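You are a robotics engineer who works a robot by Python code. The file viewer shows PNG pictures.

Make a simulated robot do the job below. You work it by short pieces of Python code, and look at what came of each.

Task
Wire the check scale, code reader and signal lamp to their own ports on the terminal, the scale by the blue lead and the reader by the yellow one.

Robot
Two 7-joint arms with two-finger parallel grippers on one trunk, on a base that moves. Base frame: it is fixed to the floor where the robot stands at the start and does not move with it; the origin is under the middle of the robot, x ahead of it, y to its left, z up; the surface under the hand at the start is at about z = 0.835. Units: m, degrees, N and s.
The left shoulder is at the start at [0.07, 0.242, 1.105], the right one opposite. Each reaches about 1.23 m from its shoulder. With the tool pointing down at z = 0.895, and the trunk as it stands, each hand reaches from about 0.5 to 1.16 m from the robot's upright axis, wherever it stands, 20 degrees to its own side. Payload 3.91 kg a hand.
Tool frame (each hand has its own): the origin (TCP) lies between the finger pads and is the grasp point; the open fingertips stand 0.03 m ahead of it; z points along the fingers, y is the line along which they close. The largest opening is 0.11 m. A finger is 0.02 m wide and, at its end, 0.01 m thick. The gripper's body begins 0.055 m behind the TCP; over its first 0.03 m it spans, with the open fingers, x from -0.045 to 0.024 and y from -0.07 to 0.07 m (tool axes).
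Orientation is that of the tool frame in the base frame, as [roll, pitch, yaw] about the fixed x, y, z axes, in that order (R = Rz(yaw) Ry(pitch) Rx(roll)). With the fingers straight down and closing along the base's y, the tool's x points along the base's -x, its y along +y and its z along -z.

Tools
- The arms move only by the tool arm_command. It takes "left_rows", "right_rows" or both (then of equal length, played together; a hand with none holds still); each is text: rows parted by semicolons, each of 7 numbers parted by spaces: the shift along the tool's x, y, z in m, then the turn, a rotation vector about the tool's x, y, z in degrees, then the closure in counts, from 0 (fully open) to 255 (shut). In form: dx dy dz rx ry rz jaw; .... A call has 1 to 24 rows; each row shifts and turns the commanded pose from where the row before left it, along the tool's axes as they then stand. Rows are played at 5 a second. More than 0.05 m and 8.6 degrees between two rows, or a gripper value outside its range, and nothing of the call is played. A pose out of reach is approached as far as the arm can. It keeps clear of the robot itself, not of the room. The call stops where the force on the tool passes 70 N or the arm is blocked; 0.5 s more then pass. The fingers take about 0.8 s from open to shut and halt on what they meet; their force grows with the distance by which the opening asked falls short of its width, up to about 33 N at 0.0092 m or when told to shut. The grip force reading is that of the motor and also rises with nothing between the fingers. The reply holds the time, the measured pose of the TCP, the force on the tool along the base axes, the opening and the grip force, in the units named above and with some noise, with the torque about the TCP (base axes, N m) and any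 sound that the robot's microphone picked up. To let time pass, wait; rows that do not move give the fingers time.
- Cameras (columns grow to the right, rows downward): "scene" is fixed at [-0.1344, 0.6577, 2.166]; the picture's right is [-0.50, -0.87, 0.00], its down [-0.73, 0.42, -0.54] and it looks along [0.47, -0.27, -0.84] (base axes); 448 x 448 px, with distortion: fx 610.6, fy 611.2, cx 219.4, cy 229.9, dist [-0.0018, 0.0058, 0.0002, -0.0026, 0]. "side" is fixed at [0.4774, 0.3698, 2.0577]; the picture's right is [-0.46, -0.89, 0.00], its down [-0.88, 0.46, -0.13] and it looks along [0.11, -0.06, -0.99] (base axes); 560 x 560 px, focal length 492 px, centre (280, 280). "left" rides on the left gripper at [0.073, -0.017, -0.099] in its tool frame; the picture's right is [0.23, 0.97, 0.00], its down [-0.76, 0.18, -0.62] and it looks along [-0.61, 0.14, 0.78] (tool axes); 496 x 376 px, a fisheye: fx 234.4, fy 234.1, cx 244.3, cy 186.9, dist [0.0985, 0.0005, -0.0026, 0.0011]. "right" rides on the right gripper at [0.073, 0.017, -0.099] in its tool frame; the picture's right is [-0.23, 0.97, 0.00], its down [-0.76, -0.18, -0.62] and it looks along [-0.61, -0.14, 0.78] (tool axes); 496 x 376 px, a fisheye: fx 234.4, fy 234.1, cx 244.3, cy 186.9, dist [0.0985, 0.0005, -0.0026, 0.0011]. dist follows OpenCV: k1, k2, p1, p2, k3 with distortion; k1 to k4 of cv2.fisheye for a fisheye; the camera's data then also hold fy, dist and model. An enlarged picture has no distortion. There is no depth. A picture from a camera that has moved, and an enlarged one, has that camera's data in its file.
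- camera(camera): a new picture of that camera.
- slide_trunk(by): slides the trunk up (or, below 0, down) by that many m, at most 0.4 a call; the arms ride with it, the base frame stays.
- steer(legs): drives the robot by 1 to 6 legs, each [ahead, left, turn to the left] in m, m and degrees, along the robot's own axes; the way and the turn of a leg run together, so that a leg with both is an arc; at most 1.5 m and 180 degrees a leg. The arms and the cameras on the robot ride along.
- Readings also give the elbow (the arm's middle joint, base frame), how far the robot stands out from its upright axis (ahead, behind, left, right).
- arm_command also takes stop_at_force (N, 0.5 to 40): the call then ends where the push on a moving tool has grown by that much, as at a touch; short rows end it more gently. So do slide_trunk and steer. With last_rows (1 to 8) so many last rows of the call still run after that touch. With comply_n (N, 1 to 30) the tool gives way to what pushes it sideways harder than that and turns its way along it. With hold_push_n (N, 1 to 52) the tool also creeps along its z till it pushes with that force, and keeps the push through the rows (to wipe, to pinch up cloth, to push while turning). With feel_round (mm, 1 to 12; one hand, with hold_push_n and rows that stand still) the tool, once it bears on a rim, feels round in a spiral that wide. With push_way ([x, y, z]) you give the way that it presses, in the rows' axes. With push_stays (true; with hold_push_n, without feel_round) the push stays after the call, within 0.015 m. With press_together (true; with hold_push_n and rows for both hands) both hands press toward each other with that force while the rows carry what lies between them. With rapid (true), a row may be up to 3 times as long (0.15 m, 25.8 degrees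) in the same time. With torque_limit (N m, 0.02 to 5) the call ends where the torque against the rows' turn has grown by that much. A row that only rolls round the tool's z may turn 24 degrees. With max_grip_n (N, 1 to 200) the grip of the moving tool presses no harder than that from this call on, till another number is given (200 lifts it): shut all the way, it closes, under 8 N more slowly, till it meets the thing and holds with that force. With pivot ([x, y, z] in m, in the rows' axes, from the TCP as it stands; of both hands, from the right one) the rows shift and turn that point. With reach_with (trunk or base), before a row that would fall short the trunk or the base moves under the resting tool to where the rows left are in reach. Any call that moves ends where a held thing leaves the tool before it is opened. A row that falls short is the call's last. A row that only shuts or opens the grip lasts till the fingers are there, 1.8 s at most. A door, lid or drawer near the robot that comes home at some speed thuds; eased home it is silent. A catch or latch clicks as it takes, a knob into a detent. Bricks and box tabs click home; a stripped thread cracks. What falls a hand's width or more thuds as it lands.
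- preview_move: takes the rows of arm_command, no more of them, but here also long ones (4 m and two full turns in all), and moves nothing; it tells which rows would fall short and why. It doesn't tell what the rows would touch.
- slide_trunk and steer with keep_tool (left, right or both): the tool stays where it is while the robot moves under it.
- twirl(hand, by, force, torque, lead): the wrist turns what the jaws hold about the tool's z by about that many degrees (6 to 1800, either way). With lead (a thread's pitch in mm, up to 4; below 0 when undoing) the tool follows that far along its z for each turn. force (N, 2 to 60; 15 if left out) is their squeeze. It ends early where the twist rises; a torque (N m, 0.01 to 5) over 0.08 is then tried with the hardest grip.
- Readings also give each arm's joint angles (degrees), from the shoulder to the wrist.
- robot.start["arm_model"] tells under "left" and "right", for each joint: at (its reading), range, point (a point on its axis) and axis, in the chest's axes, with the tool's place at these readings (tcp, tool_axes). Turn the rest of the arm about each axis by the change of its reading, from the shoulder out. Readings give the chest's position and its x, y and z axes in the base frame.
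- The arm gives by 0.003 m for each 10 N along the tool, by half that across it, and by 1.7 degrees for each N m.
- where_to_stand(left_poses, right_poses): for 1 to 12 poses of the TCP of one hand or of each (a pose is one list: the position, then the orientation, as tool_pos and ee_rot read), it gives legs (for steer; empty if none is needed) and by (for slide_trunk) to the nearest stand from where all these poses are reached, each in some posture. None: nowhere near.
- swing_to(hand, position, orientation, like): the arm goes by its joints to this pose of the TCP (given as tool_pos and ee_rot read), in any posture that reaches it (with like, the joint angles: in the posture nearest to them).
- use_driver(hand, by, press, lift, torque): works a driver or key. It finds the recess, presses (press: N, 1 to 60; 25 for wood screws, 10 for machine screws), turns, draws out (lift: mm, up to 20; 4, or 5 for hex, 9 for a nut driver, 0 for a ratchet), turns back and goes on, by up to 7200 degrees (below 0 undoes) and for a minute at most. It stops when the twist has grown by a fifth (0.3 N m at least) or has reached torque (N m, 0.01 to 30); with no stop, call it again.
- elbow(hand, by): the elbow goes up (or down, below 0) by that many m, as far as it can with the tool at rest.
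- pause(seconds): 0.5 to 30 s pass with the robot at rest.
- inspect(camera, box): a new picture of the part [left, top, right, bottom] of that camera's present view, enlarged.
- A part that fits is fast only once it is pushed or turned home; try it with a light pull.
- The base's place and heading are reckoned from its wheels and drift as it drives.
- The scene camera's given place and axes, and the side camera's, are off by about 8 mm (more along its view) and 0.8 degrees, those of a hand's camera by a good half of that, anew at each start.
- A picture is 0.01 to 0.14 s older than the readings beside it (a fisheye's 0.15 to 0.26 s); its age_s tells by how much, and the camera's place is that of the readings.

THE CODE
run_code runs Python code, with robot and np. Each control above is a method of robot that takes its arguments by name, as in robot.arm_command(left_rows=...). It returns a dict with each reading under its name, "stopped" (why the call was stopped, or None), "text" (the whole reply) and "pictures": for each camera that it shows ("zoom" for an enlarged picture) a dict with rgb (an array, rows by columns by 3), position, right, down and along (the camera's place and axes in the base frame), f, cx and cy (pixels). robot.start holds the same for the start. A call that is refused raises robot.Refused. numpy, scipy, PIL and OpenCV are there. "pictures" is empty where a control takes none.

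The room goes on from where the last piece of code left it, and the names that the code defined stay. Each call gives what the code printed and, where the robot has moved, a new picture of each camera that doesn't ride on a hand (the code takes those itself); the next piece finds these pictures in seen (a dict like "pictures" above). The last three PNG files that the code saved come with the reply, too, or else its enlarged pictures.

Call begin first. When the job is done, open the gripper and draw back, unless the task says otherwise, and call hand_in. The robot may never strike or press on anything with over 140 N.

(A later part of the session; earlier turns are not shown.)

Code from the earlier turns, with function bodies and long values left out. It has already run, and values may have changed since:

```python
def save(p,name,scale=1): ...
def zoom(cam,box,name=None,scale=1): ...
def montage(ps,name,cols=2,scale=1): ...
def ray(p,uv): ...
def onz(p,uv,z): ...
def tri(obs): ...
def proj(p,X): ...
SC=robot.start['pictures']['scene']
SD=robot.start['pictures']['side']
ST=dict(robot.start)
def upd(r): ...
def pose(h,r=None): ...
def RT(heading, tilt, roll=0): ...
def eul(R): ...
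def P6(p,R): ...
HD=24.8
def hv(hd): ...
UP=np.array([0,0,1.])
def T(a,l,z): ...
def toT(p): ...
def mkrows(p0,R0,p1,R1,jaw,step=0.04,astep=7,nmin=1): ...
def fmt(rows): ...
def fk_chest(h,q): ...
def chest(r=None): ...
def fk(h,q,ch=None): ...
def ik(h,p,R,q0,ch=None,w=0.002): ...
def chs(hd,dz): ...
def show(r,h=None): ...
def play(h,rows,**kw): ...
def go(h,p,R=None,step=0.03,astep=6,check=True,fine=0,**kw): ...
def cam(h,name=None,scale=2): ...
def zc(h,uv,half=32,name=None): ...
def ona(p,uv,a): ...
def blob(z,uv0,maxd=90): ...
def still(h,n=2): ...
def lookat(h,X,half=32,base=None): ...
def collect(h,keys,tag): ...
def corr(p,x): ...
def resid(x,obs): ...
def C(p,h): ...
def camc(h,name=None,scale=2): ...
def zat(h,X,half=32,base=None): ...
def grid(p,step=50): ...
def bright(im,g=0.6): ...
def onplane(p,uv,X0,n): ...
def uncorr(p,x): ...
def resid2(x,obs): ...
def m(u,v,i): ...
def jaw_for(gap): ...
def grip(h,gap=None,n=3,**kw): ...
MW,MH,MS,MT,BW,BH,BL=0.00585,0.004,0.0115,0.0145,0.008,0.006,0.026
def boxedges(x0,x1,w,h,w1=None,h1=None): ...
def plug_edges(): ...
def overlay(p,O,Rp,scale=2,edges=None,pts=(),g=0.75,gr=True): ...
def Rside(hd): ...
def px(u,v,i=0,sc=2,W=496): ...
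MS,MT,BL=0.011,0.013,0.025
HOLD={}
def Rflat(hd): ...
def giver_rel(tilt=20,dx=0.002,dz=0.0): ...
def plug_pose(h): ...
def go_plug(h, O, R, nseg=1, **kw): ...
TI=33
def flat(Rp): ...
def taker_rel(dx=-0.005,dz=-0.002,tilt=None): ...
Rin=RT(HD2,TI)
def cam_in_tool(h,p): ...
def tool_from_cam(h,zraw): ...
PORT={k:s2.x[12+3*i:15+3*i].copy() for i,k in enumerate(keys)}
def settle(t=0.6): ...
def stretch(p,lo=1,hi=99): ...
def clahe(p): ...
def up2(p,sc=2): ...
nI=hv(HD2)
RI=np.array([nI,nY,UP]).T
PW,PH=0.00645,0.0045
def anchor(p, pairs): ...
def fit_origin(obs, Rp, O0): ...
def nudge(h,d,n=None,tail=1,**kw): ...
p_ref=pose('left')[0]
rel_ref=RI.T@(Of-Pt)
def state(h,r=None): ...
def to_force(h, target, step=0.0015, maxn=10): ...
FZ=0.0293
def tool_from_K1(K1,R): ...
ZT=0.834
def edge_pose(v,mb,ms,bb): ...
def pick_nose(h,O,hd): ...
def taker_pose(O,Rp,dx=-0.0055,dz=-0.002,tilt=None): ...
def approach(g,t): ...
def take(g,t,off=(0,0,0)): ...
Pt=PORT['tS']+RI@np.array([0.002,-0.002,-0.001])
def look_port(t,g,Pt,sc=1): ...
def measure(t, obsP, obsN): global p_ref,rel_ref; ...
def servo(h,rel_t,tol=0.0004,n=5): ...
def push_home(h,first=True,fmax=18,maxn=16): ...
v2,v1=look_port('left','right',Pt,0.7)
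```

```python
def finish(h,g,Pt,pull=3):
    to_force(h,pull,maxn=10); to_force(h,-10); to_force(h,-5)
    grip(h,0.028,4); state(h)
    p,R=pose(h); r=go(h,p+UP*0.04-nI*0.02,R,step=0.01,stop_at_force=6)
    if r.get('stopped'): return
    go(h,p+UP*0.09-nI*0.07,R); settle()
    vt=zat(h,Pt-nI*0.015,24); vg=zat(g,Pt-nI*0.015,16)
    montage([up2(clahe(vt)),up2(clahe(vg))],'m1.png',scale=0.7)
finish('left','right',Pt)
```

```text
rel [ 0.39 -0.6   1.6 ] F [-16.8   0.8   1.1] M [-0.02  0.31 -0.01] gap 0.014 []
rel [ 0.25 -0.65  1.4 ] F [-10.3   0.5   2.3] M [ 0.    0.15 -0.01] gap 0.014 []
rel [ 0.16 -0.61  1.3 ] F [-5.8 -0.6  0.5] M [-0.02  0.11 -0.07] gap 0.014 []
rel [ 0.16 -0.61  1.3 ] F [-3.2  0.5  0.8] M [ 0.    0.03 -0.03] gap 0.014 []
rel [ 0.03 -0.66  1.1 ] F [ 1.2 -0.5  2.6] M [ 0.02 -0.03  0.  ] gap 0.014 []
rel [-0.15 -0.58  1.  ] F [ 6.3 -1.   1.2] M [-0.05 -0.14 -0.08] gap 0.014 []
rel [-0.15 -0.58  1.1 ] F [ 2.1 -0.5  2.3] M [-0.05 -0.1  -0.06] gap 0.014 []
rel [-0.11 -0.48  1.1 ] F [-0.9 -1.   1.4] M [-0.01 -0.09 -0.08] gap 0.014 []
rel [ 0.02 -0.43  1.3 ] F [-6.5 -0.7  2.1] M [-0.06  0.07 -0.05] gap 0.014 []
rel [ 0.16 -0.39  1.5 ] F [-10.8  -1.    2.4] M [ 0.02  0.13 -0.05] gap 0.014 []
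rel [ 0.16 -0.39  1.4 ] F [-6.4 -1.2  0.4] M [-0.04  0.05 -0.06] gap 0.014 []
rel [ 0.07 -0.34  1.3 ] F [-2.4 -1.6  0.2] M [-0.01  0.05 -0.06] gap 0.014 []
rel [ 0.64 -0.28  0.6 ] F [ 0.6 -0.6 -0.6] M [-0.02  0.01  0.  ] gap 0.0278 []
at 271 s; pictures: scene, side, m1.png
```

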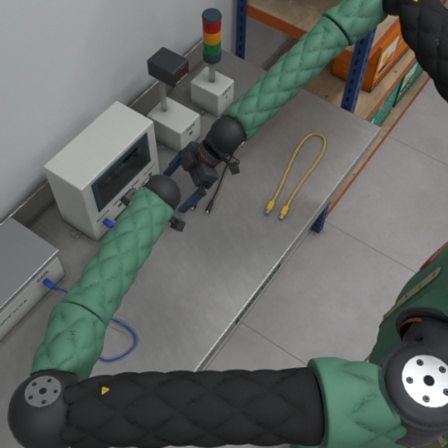

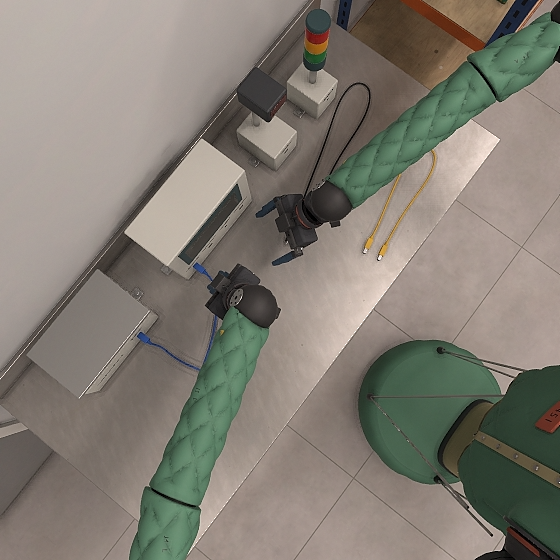

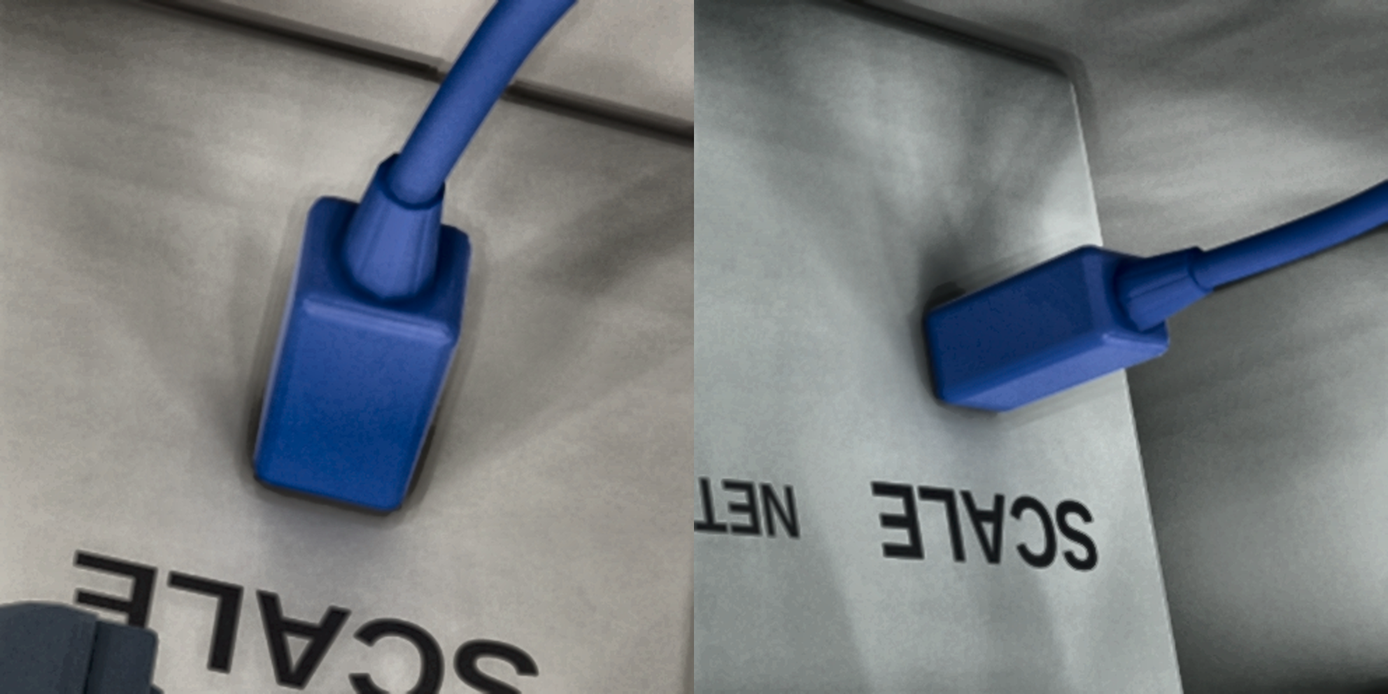

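```python
go('left',T(0.62,0.42,1.12),RT(HD-20,30))
go('right',T(0.58,-0.22,1.15),RT(HD+30,25)); settle(); show(ST)
sd=robot.camera(camera='side')['pictures']['side']; sc=robot.camera(camera='scene')['pictures']['scene']
print('post foot',toT(onz(SC,(318,230),0.0)))
for zz in(0.835,1.0,1.2): print(zz,toT(onz(SC,(349,105),zz)),toT(onz(SC,(370,10),zz)),toT(onz(SD,(460,98),zz)),toT(onz(SD,(525,10),zz)))
save(zoom('side',[120,40,500,440]),'z.png',1.8)
cam('right','r.png')
```

```text
left T [0.6186 0.4178 1.1199] rot [179.9, 30.2, -174.8] F [-0.9, -0.4, -1.1] M [-0.01, -0.03, -0.02] gap 0.0278 0.0 q [102.3, 86.4, -99.1, 131.7, 78.4, -64.7, 28.9]
right T [ 0.5786 -0.2204  1.1506] rot [-179.9, 25.0, -125.2] F [-0.2, 0.4, 0.2] M [0.0, 0.02, 0.02] gap 0.11 0.0 q [126.4, 63.0, -121.3, 138.7, 83.6, -61.1, 46.3]
post foot [ 0.6174 -0.7245  0.    ]
0.835 [ 0.587  -0.6318  0.835 ] [ 0.7407 -1.0612  0.835 ] [ 0.6042 -0.6628  0.835 ] [ 0.609  -0.9766  0.835 ]
1.0 [ 0.5333 -0.4725  1.    ] [ 0.6679 -0.8486  1.    ] [ 0.6021 -0.5551  1.    ] [ 0.6063 -0.8265  1.    ]
1.2 [ 0.4682 -0.2794  1.2   ] [ 0.5798 -0.591   1.2   ] [ 0.5995 -0.4245  1.2   ] [ 0.6029 -0.6446  1.2   ]
at 278 s; pictures: scene, side, z.png, r.png
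```

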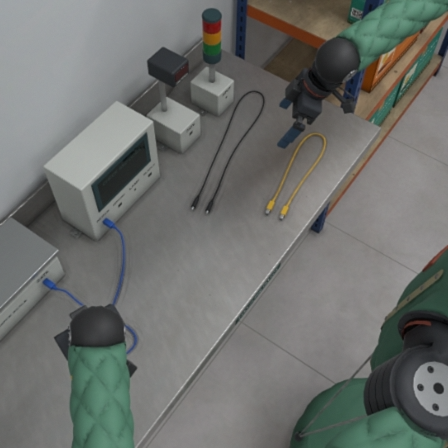

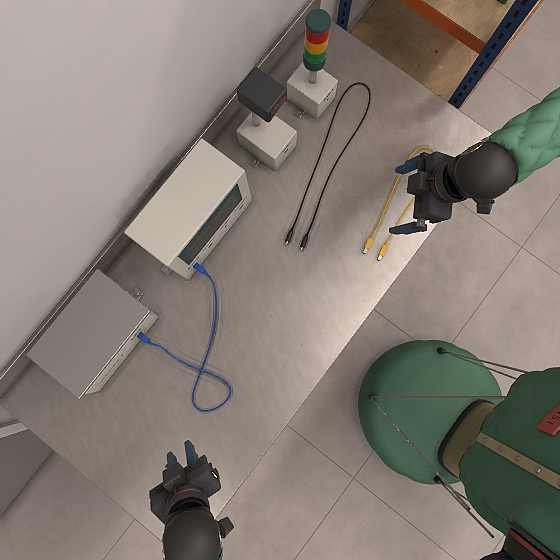

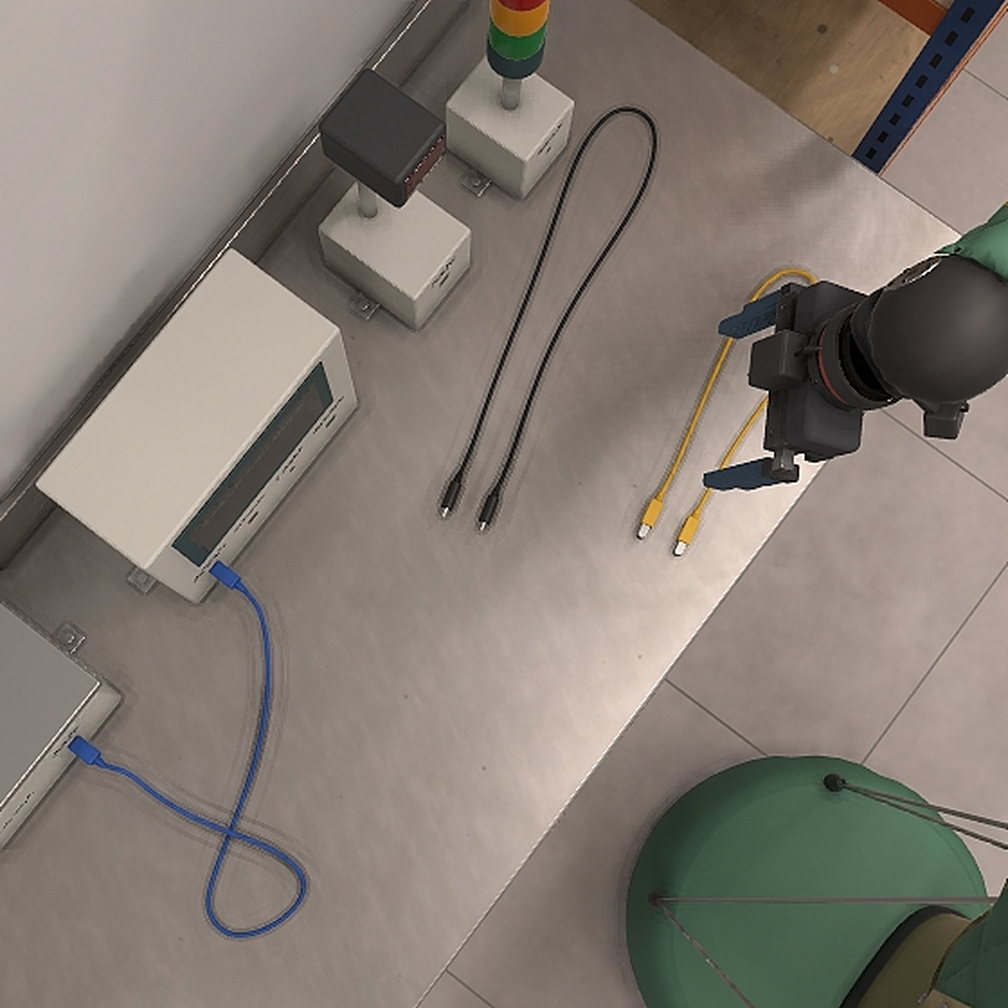

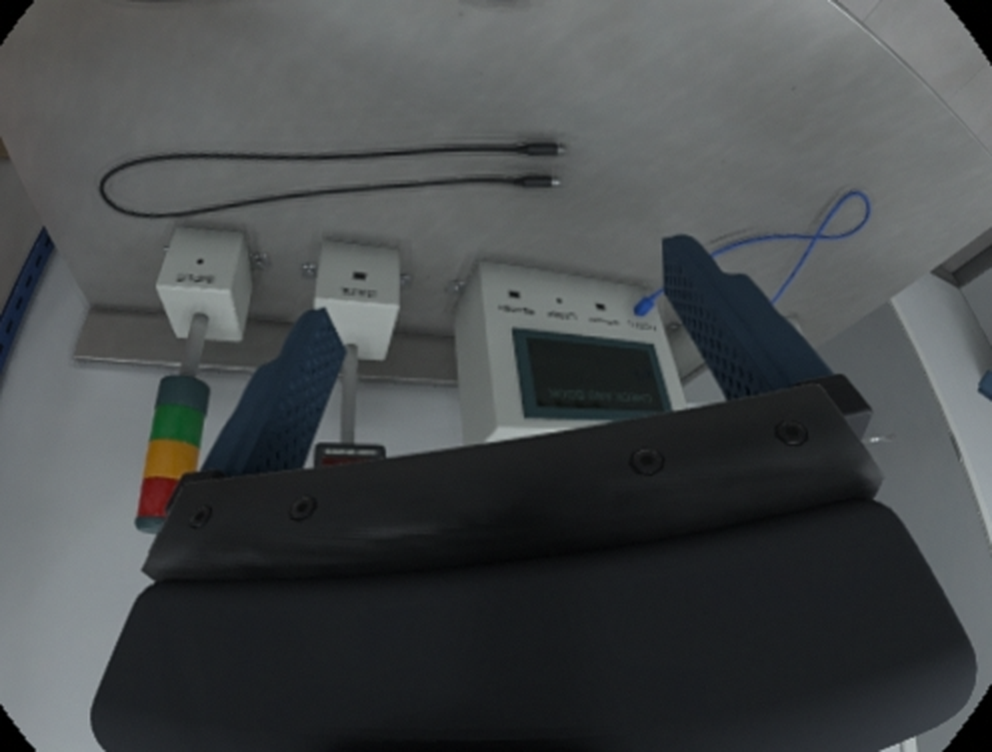

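```python
print('elbow',toT(np.array(ST['right_elbow'])))
grip('right',0.028)
hK=131; OK2=np.array([0.677,0.219,0.840])
Rk=RT(hK,TI)
go('right',tool_from_K1(OK2+UP*0.14-hv(hK)*0.02,Rk),Rk); print('elbow',toT(np.array(ST['right_elbow'])))
go('right',tool_from_K1(OK2+UP*0.045-hv(hK)*0.02,Rk),Rk); settle(); print('elbow',toT(np.array(ST['right_elbow']))); show(ST,'right')
v1=zat('right',OK2-hv(hK)*0.008,32); v3=zat('left',OK2,16)
montage([overlay(v1,None,None,pts=[OK2],g=0.6),overlay(v3,None,None,pts=[OK2],g=0.6)],'m1.png')
cam('right','r.png')
```

```text
elbow [ 0.3006 -0.7103  1.4093]
elbow [ 0.4549 -0.6162  1.3004]
elbow [ 0.4698 -0.6078  1.2591]
right T [ 0.7193 -0.1272  0.9021] rot [-179.8, 32.7, -48.9] F [1.1, 0.4, 0.2] M [0.01, 0.02, -0.03] gap 0.0279 0.1 q [92.0, 45.4, -114.0, 104.3, 117.0, -48.2, -64.3]
at 284 s; pictures: scene, side, m1.png, r.png
```

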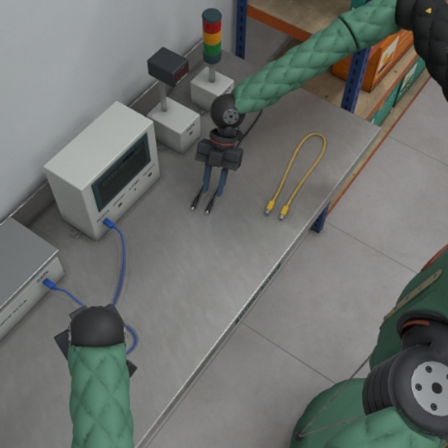

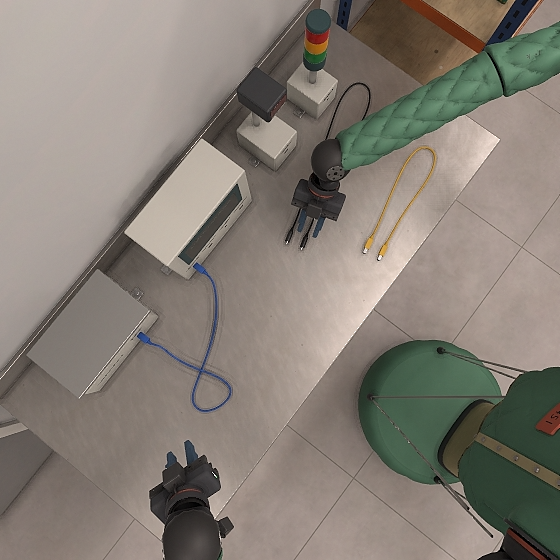

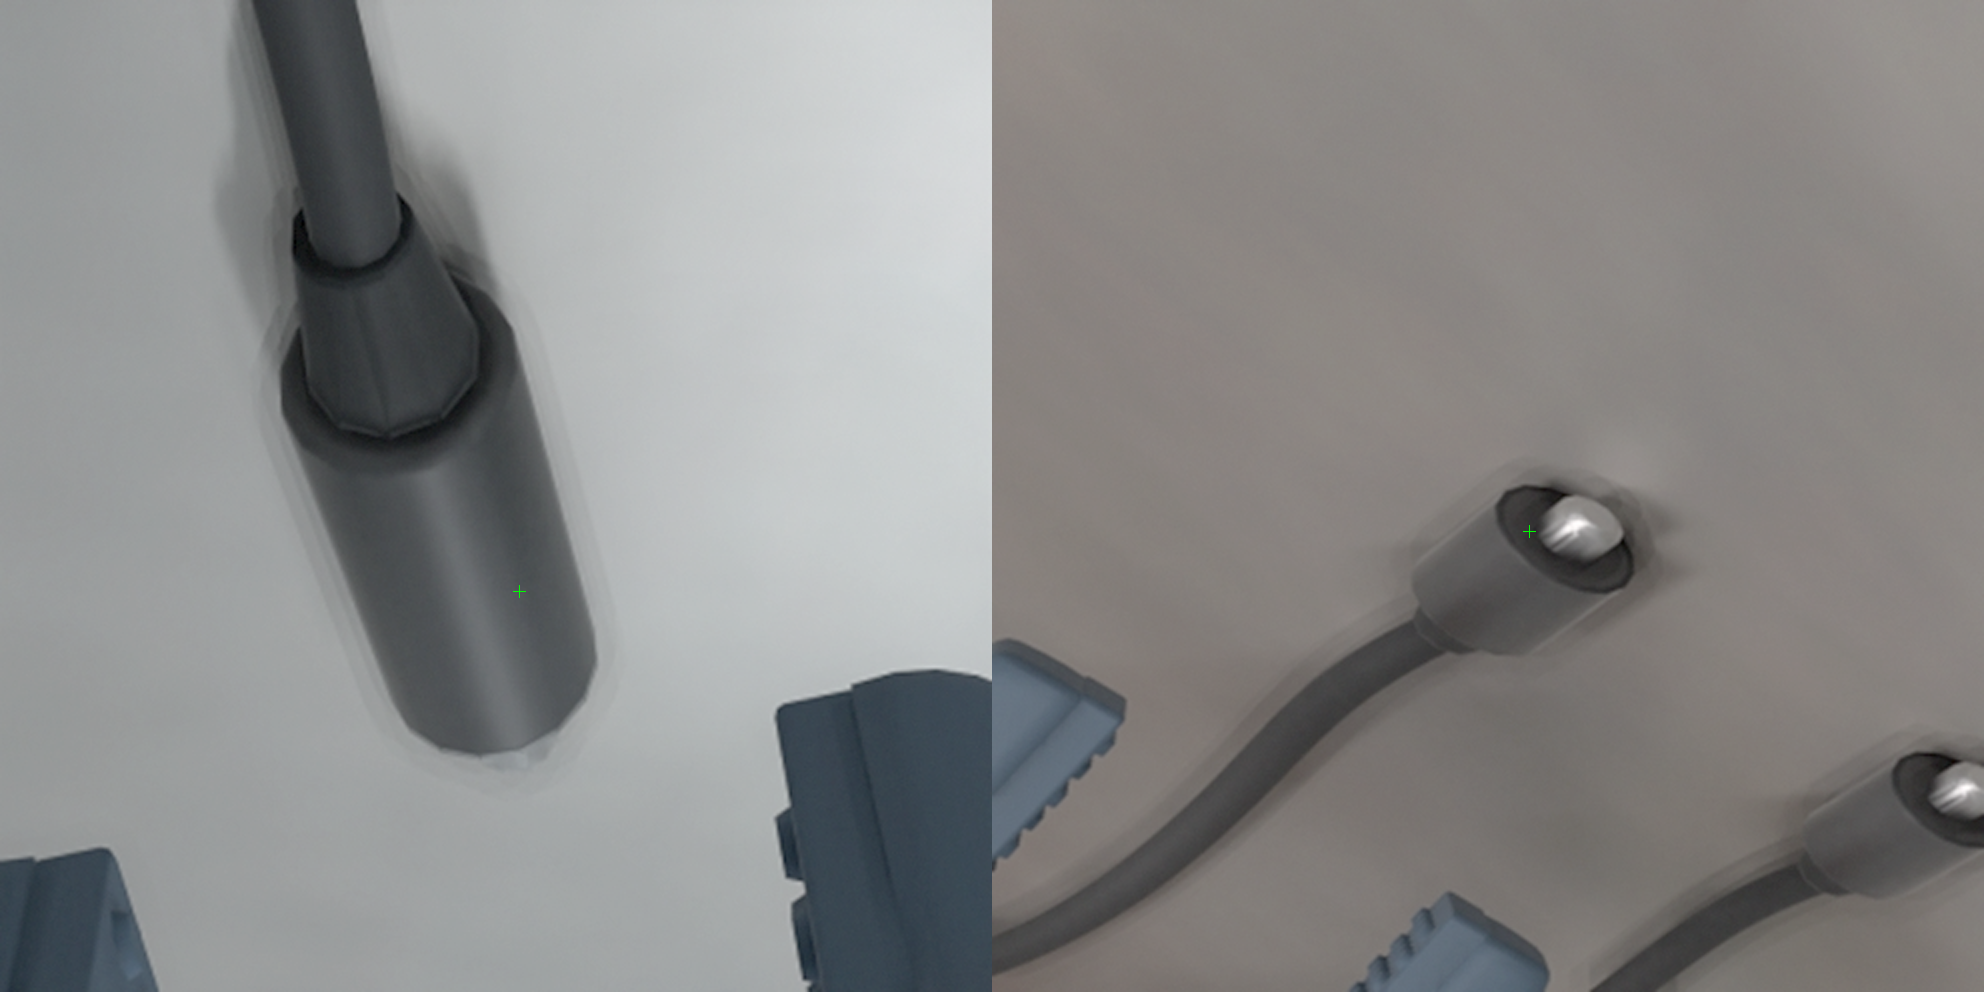

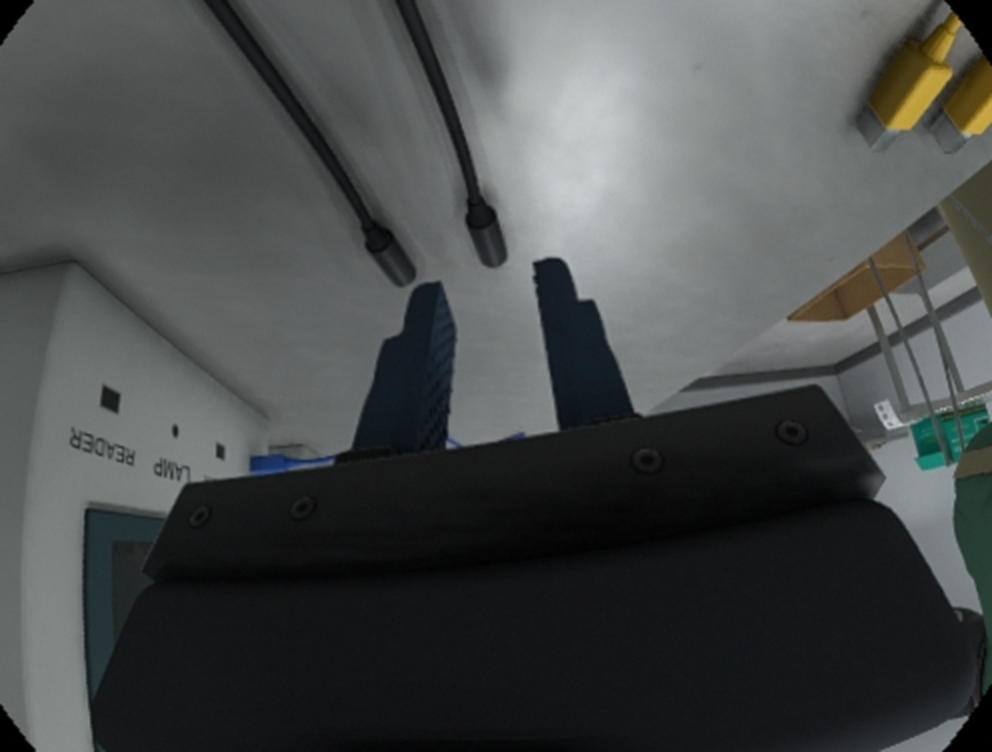

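```python
CR,CL,PR_,PL=0.006,0.025,0.00275,0.0095
def cyl_edges():
    E=[]
    for x,r_ in[(-CL,CR),(0,CR),(0,PR_),(PL-0.002,PR_)]:
        for k in range(16):
            a0,a1=2*np.pi*k/16,2*np.pi*(k+1)/16
            E.append(((x,r_*np.cos(a0),r_*np.sin(a0)),(x,r_*np.cos(a1),r_*np.sin(a1))))
    E.append(((-CL,0,0),(PL,0,0)))
    return E
def cyl_pose(v,rear,front,i=0):
    z=ZT+CR
    Rr_=[onz(v,px(*u,i),z) for u in rear]; Ff=[onz(v,px(*u,i),z) for u in front]
    O=np.mean(Ff,0); d=O-np.mean(Rr_,0); hd=np.degrees(np.arctan2(d[1],d[0]))
    print('O',O,toT(O),'hd',hd,'len',np.linalg.norm(d),'dia',np.linalg.norm(Rr_[0]-Rr_[1]),np.linalg.norm(Ff[0]-Ff[1]))
    return O,hd
def shelf_gap():
    el=toT(np.array(ST['right_elbow'])); p,R=pose('right'); w=toT(p-R[:,2]*0.19)
    ds=[np.hypot(max(0,0.595-x[0]),max(0,x[1]+0.68)) for x in [el+(w-el)*t for t in np.linspace(0,1,11)]]
    print('elbow',el.round(3),'axis-to-shelf',round(min(ds),3)); return min(ds)
def pick_body(h,O,hd,dx=-0.004):
    Rk=RT(hd,TI)
    K=O+hv(hd)*dx; K[2]=ZT+0.019*np.sin(np.radians(TI))
    go(h,tool_from_K1(K+UP*0.022,Rk),Rk,fine=1)
    go(h,tool_from_K1(K+UP*0.006,Rk),Rk,fine=2)
    r=go(h,tool_from_K1(K-UP*0.003,Rk),Rk,step=0.001,stop_at_force=3)
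    p,R=pose(h); print('K1',p+R@np.array([-0.0095,0,FZ]),'want',K,'K2',p+R@np.array([0.0095,0,FZ]))
    tgt=tool_from_K1(K,Rk); tgt[2]=p[2]+0.0007
    go(h,tgt,Rk)
    grip(h,0.018,3); r=grip(h,None,5); show(r,h)
    p,R=pose(h)
    HOLD[h]=(R.T@(O-p),R.T@Rflat(hd)); HOLD[h][0][1]=0
    go(h,p+UP*0.025,Rk,step=0.01); settle(); show(ST,h)
OK2,hK=cyl_pose(v1,[(281,385),(512,330)],[(400,712),(597,650)])
r=upd(robot.elbow(hand='right',by=-0.12)); shelf_gap()
pick_body('right',OK2,hK); shelf_gap()
O,Rp=plug_pose('right')
v1=zat('right',O,28); v3=zat('left',O,16)
montage([overlay(v1,O,Rp,edges=cyl_edges(),g=0.6),overlay(v3,O,Rp,edges=cyl_edges(),g=0.6)],'m1.png',scale=0.8)
```

```text
O [0.6736 0.2271 0.84  ] [ 0.7067 -0.0764  0.84  ] hd 130.76127905323804 len 0.030299955877495715 dia 0.01206947372547781 0.012452869969284242
elbow [ 0.434 -0.619  1.135] axis-to-shelf 0.164
STOPPED stopped in row 6 (right hand): the force on the tool changed by as much as was asked; the commanded pose now lies on the row's line, as far along as the tool got
K1 [0.6754 0.2253 0.8463] want [0.6762 0.2241 0.8443] K2 [0.6858 0.2131 0.836 ]
right T [ 0.7137 -0.1053  0.8674] rot [179.9, 33.0, -49.2] F [0.1, -0.4, 1.2] M [0.03, 0.01, -0.03] gap 0.0112 33.4 q [68.8, 45.7, -86.2, 103.5, 99.9, -61.4, -56.5]
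right T [ 0.7146 -0.1061  0.8923] rot [-179.6, 33.2, -49.1] F [0.2, 0.0, -0.2] M [0.0, -0.03, 0.01] gap 0.0112 33.1 q [69.8, 46.4, -85.1, 104.8, 100.4, -62.5, -55.5]
elbow [ 0.445 -0.613  1.118] axis-to-shelf 0.162
at 295 s; pictures: scene, side, m1.png
```

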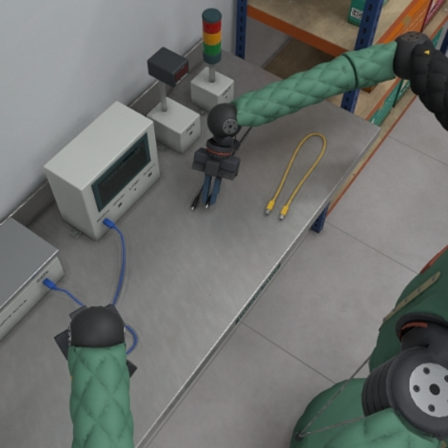

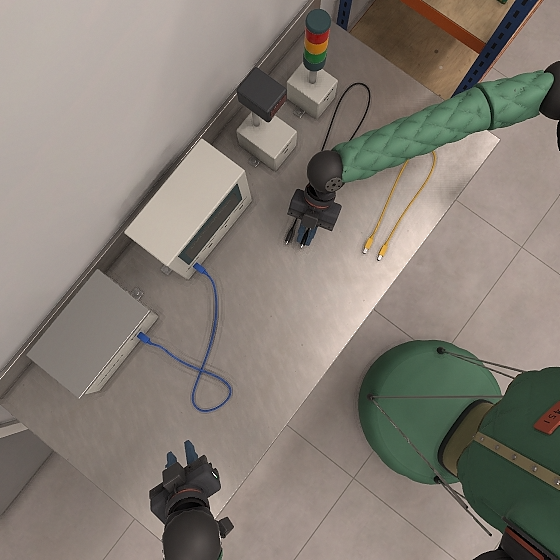

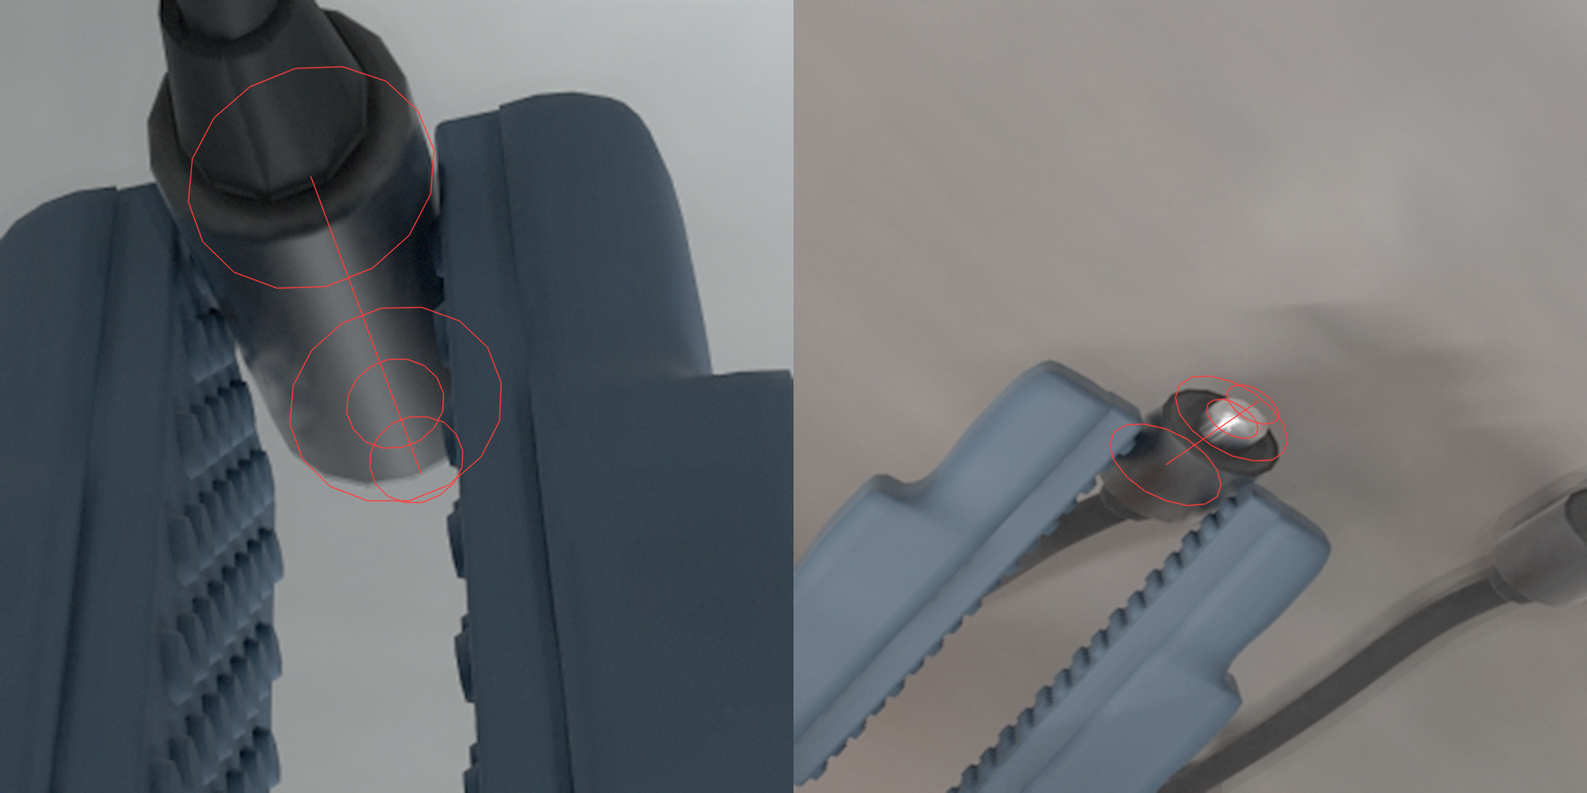

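```python
CL=0.030; CR=0.0061
def lay_down(h,O,hd):
    Rk=RT(hd,TI)
    go_plug(h,O+UP*0.02,Rk)
    go_plug(h,O+UP*0.007,Rk)
    r=nudge(h,-UP*0.012,n=12,tail=0,stop_at_force=2.5); show(r,h)
    nudge(h,UP*0.0005)
    grip(h,0.028,4)
    p,R=pose(h); go(h,p+UP*0.05,R,step=0.015)
lay_down('right',T(0.655,0.13,0.841),118); shelf_gap()
OK1=np.array([0.7045,0.2535,0.840]); hK=132
Rk=RT(hK,TI)
go('right',tool_from_K1(OK1+UP*0.07-hv(hK)*0.02,Rk),Rk); shelf_gap()
go('right',tool_from_K1(OK1+UP*0.045-hv(hK)*0.02,Rk),Rk); settle(); shelf_gap()
v1=zat('right',OK1-hv(hK)*0.008,32); v3=zat('left',OK1,16)
montage([overlay(v1,None,None,pts=[OK1],g=0.6),overlay(v3,None,None,pts=[OK1],g=0.6)],'m1.png')
```

```text
STOPPED stopped in row 11 (right hand): the force on the tool changed by as much as was asked; the commanded pose now lies on the row's line, as far along as the tool got
right T [0.6569 0.0991 0.867 ] rot [179.8, 33.2, -62.2] F [0.7, -0.3, 0.2] M [0.04, -0.03, -0.01] gap 0.0112 33.1 q [69.7, 30.5, -90.5, 108.6, 79.4, -53.3, -18.0]
STOPPED stopped in row 11 (right hand): the force on the tool changed by as much as was asked; the commanded pose now lies on the row's line, as far along as the tool got
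elbow [ 0.531 -0.491  1.108] axis-to-shelf 0.199
elbow [ 0.463 -0.592  1.13 ] axis-to-shelf 0.159
elbow [ 0.464 -0.591  1.122] axis-to-shelf 0.158
at 307 s; pictures: scene, side, m1.png
```

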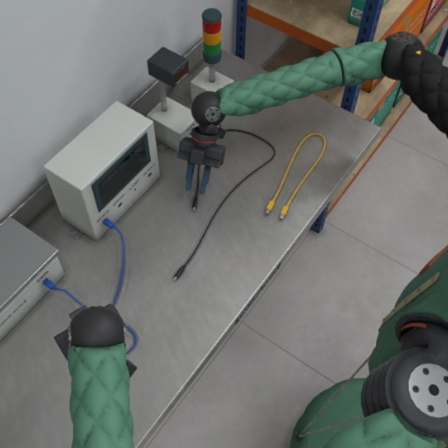

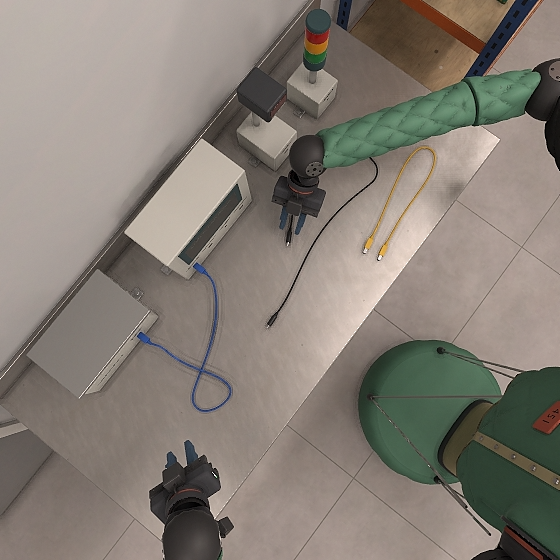

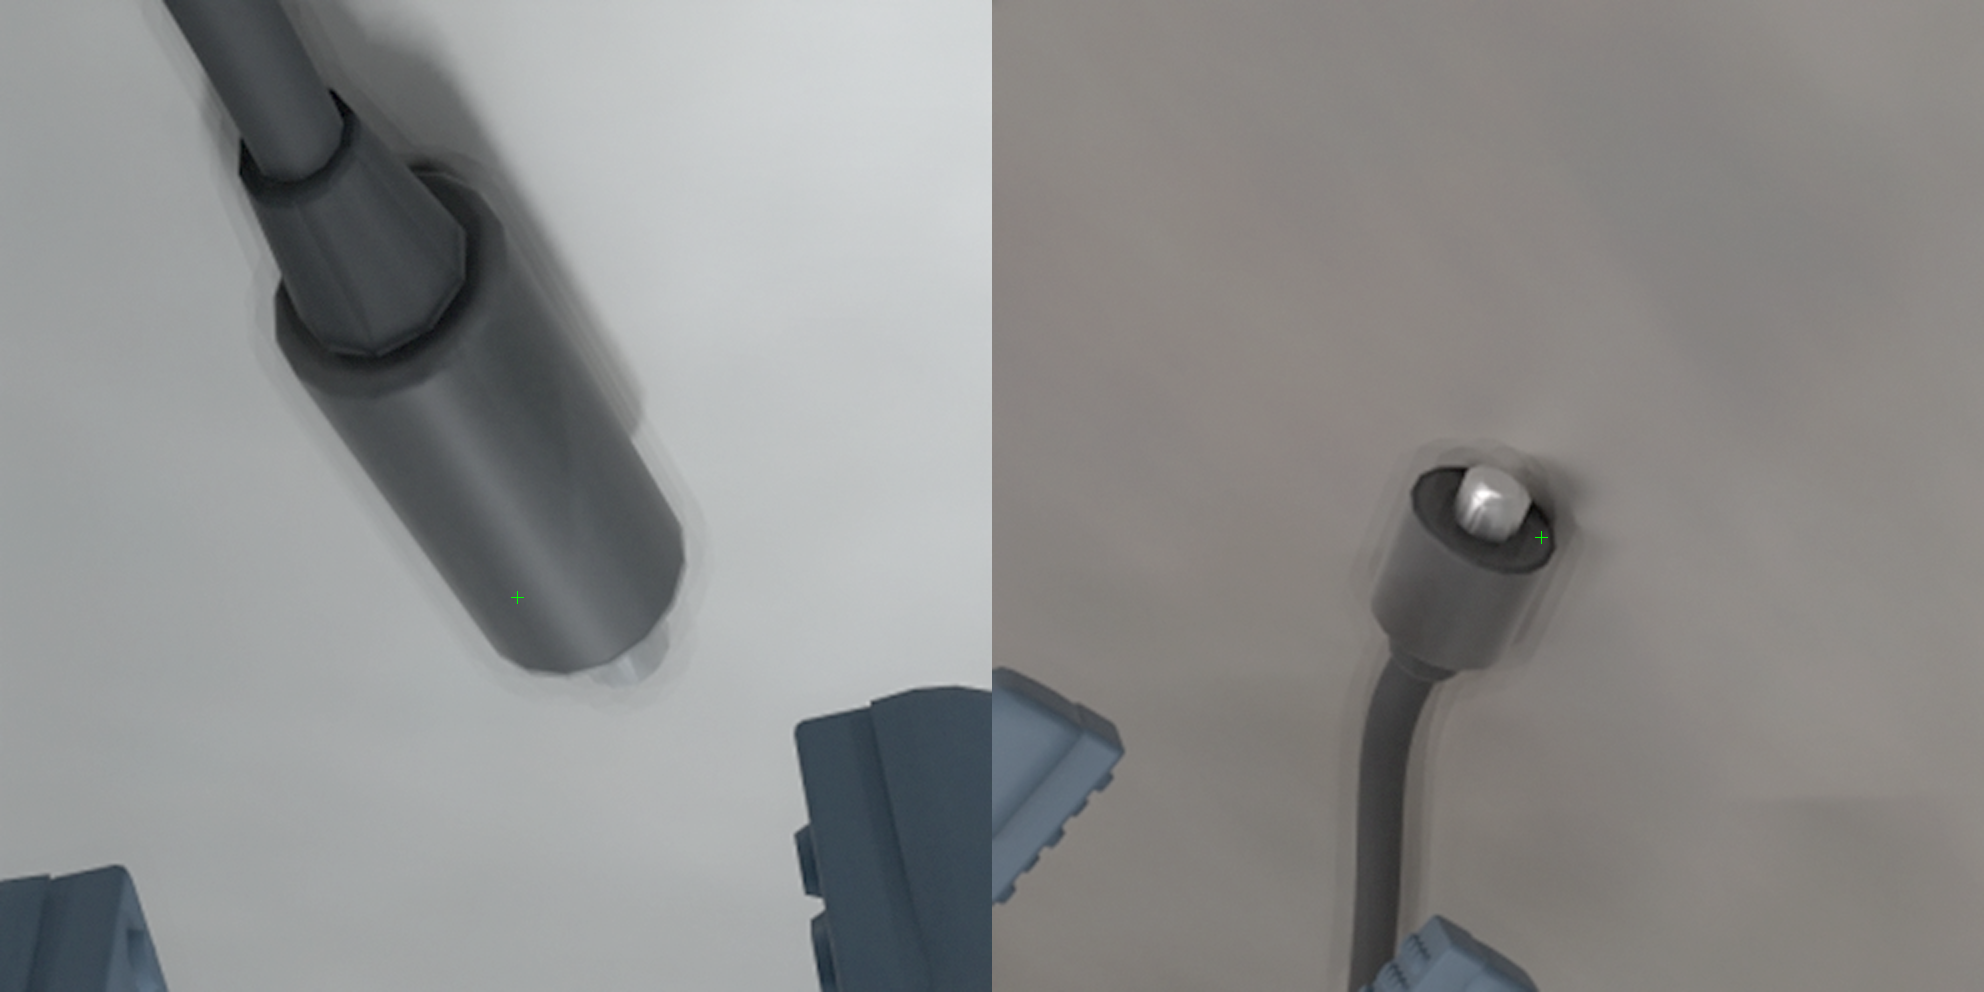

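```python
OK1,hK=cyl_pose(v1,[(277,322),(502,232)],[(488,634),(684,540)])
pick_body('right',OK1,hK); shelf_gap()
go_plug('right',T(0.76,-0.13,0.93),RT(90,TI)); shelf_gap()
go_plug('right',T(0.79,-0.28,0.93),RT(30,TI)); shelf_gap()
go_plug('right',T(0.81,-0.40,0.90),RT(10,TI)); shelf_gap()
go_plug('right',T(0.815,-0.47,0.88),RT(5,TI)); shelf_gap()
settle(); show(ST,'right')
cam('right','r.png'); save(zoom('side',[220,40,480,340]),'z.png',1.6)
```

```text
O [0.7015 0.2512 0.8401] [ 0.7421 -0.0662  0.8401] hd 142.46680507701674 len 0.02898707218457861 dia 0.01206399655649377 0.012911747520922324
STOPPED stopped in row 7 (right hand): the force on the tool changed by as much as was asked; the commanded pose now lies on the row's line, as far along as the tool got
K1 [0.7055 0.2484 0.8463] want [0.7046 0.2488 0.8443] K2 [0.7182 0.2387 0.8359]
right T [ 0.7554 -0.0909  0.8668] rot [179.7, 33.3, -37.6] F [0.2, -0.1, -0.7] M [-0.01, 0.01, -0.04] gap 0.0113 32.8 q [69.5, 40.2, -84.8, 94.4, 105.2, -69.8, -71.2]
right T [ 0.7563 -0.0912  0.892 ] rot [-179.7, 33.0, -37.3] F [-0.2, -0.6, 1.0] M [0.02, 0.01, 0.01] gap 0.0112 32.9 q [70.6, 40.7, -83.9, 95.8, 105.2, -70.8, -69.7]
elbow [ 0.479 -0.571  1.113] axis-to-shelf 0.159
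elbow [ 0.404 -0.656  1.158] axis-to-shelf 0.168
elbow [ 0.353 -0.693  1.154] axis-to-shelf 0.184
elbow [ 0.324 -0.712  1.157] axis-to-shelf 0.165
elbow [ 0.296 -0.728  1.159] axis-to-shelf 0.145
right T [ 0.7896 -0.4598  0.905 ] rot [179.9, 33.1, -175.1] F [-0.1, 0.4, -0.2] M [-0.03, 0.02, 0.0] gap 0.0112 33.0 q [66.5, 66.9, -81.7, 108.7, 45.1, -66.4, 71.3]
at 327 s; pictures: scene, side, r.png, z.png
```

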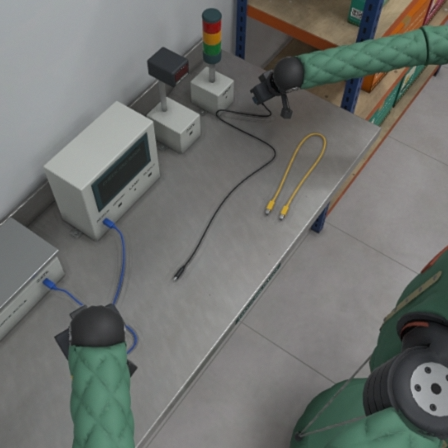

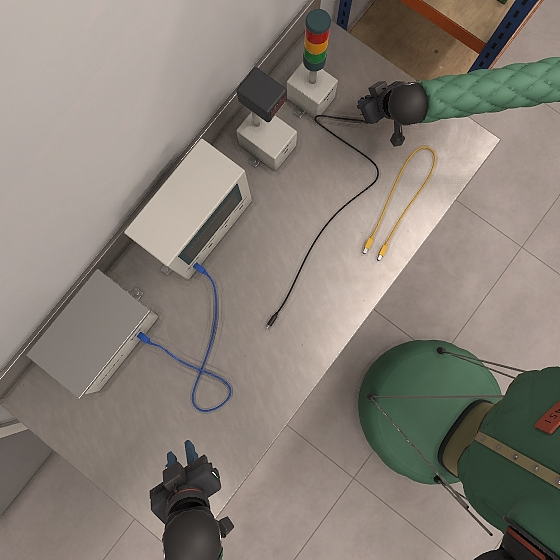

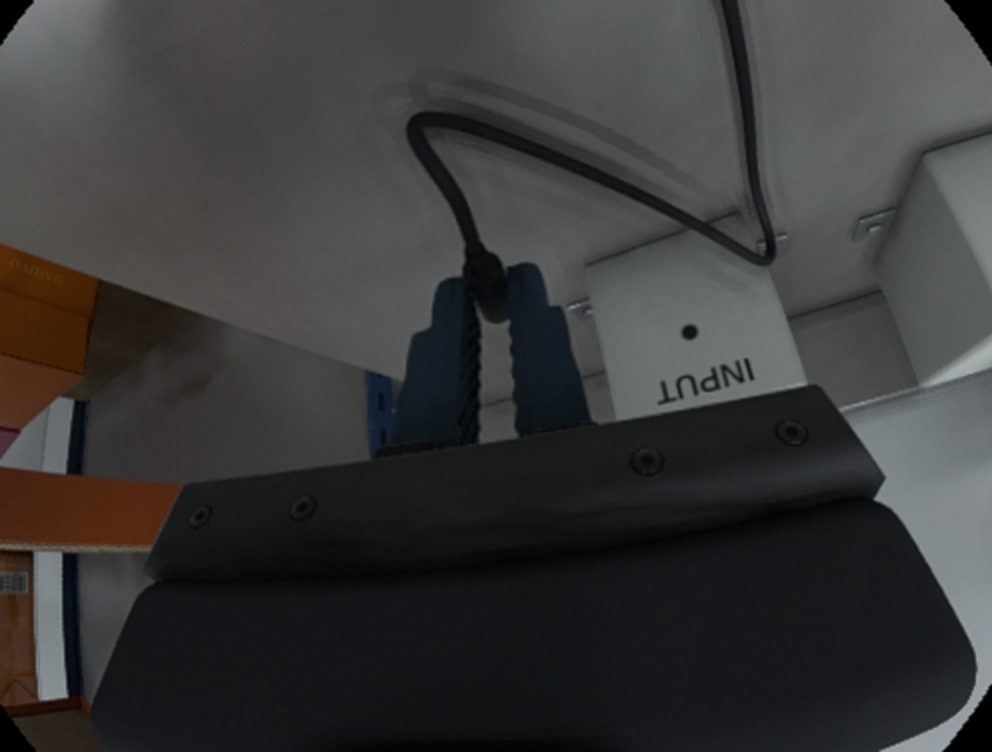

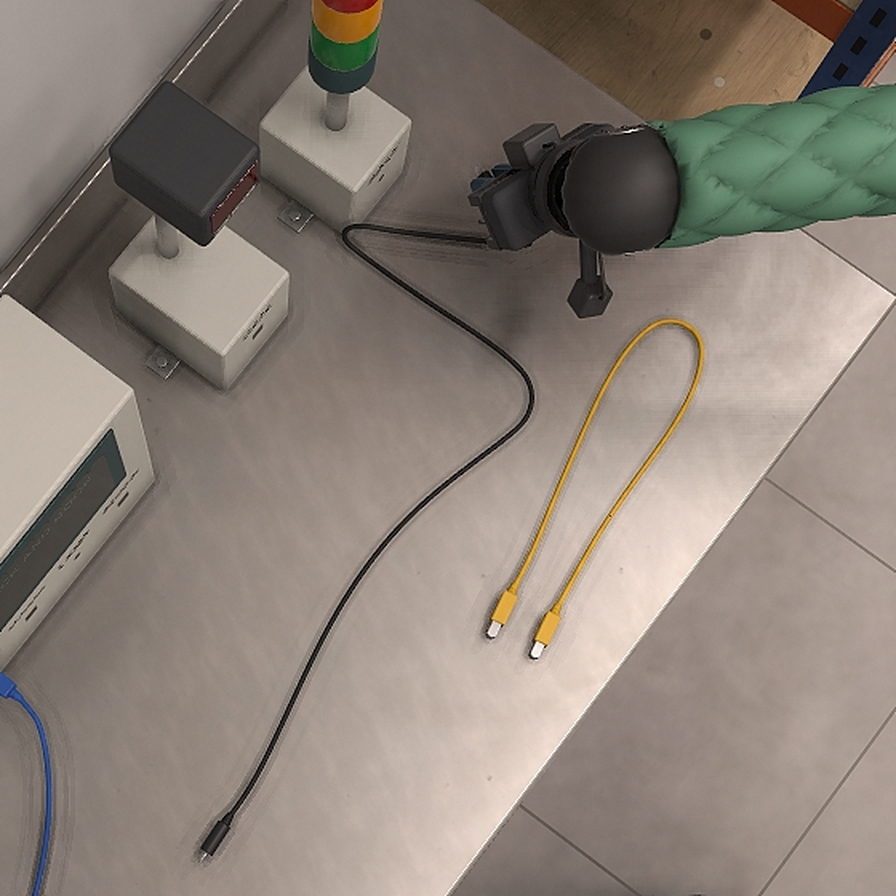

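```python
go_plug('right',T(0.76,-0.53,0.875),RT(-35,TI)); shelf_gap()
lay_down('right',T(0.755,-0.535,0.841),-35); shelf_gap()
go('right',T(0.66,-0.36,1.02),RT(30,TI)); shelf_gap(); settle()
save(zoom('side',[220,40,480,340]),'z.png',1.6)
```

```text
elbow [ 0.299 -0.721  1.152] axis-to-shelf 0.15
STOPPED stopped in row 10 (right hand): the force on the tool changed by as much as was asked; the commanded pose now lies on the row's line, as far along as the tool got
right T [ 0.7407 -0.5105  0.8672] rot [180.0, 33.0, 145.0] F [-0.6, -0.3, 1.8] M [-0.03, 0.02, -0.02] gap 0.0112 32.7 q [61.6, 65.6, -79.5, 107.4, 41.6, -86.8, 106.2]
STOPPED stopped in row 10 (right hand): the force on the tool changed by as much as was asked; the commanded pose now lies on the row's line, as far along as the tool got
elbow [ 0.291 -0.726  1.151] axis-to-shelf 0.149
elbow [ 0.23  -0.758  1.203] axis-to-shelf 0.23
at 339 s; pictures: scene, side, z.png
```

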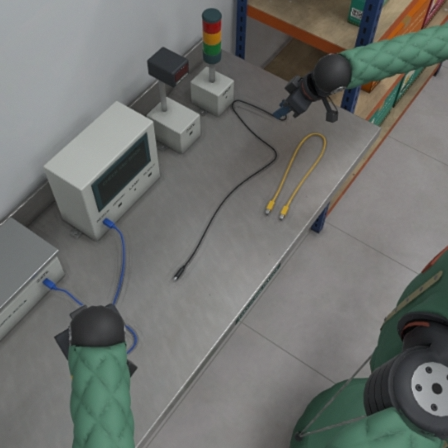

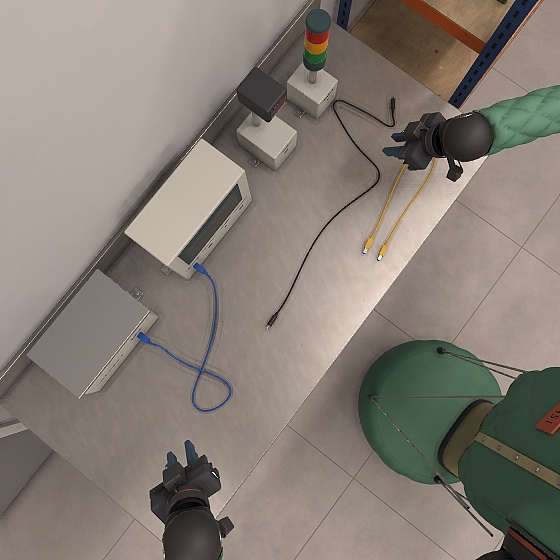

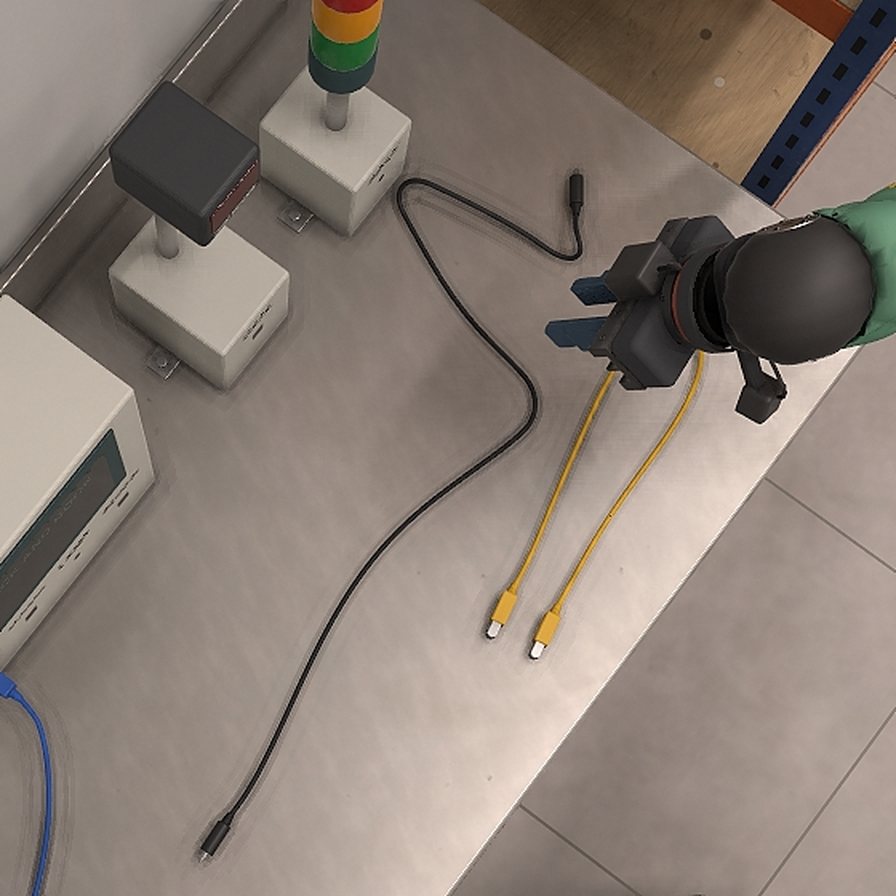

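```python
go('right',T(0.66,-0.36,1.06),RT(100,32)); shelf_gap()
OY=np.array([0.599,0.0775,0.8416]); hY=127
grip('left',0.026)
Rg=RT(hY-180,20)
go('left',T(0.62,0.10,1.05),RT(-30,22))
go('left',tool_from_K1(OY+hv(hY)*0.03+UP*0.10,Rg),Rg)
r=go('left',tool_from_K1(OY+hv(hY)*0.012+UP*0.04,Rg),Rg); settle(); show(ST)
v1=zat('left',OY,32); v2=zat('right',OY,24)
montage([overlay(v1,OY,Rside(hY)),overlay(v2,OY,Rside(hY))],'m1.png')
```

```text
elbow [ 0.229 -0.761  1.217] axis-to-shelf 0.154
left T [ 0.5698 -0.1507  0.9066] rot [180.0, 19.9, 127.3] F [-0.1, 0.3, -0.1] M [0.01, 0.03, 0.01] gap 0.0261 0.0 q [84.4, 21.3, -104.2, 118.0, 68.7, -59.8, 24.5]
right T [ 0.6601 -0.3624  1.0616] rot [179.7, 31.9, -80.4] F [-0.6, 0.4, 0.0] M [-0.01, -0.02, 0.0] gap 0.0281 0.0 q [75.2, 76.2, -76.8, 118.7, 104.9, -64.3, -37.5]
at 351 s; pictures: scene, side, m1.png
```

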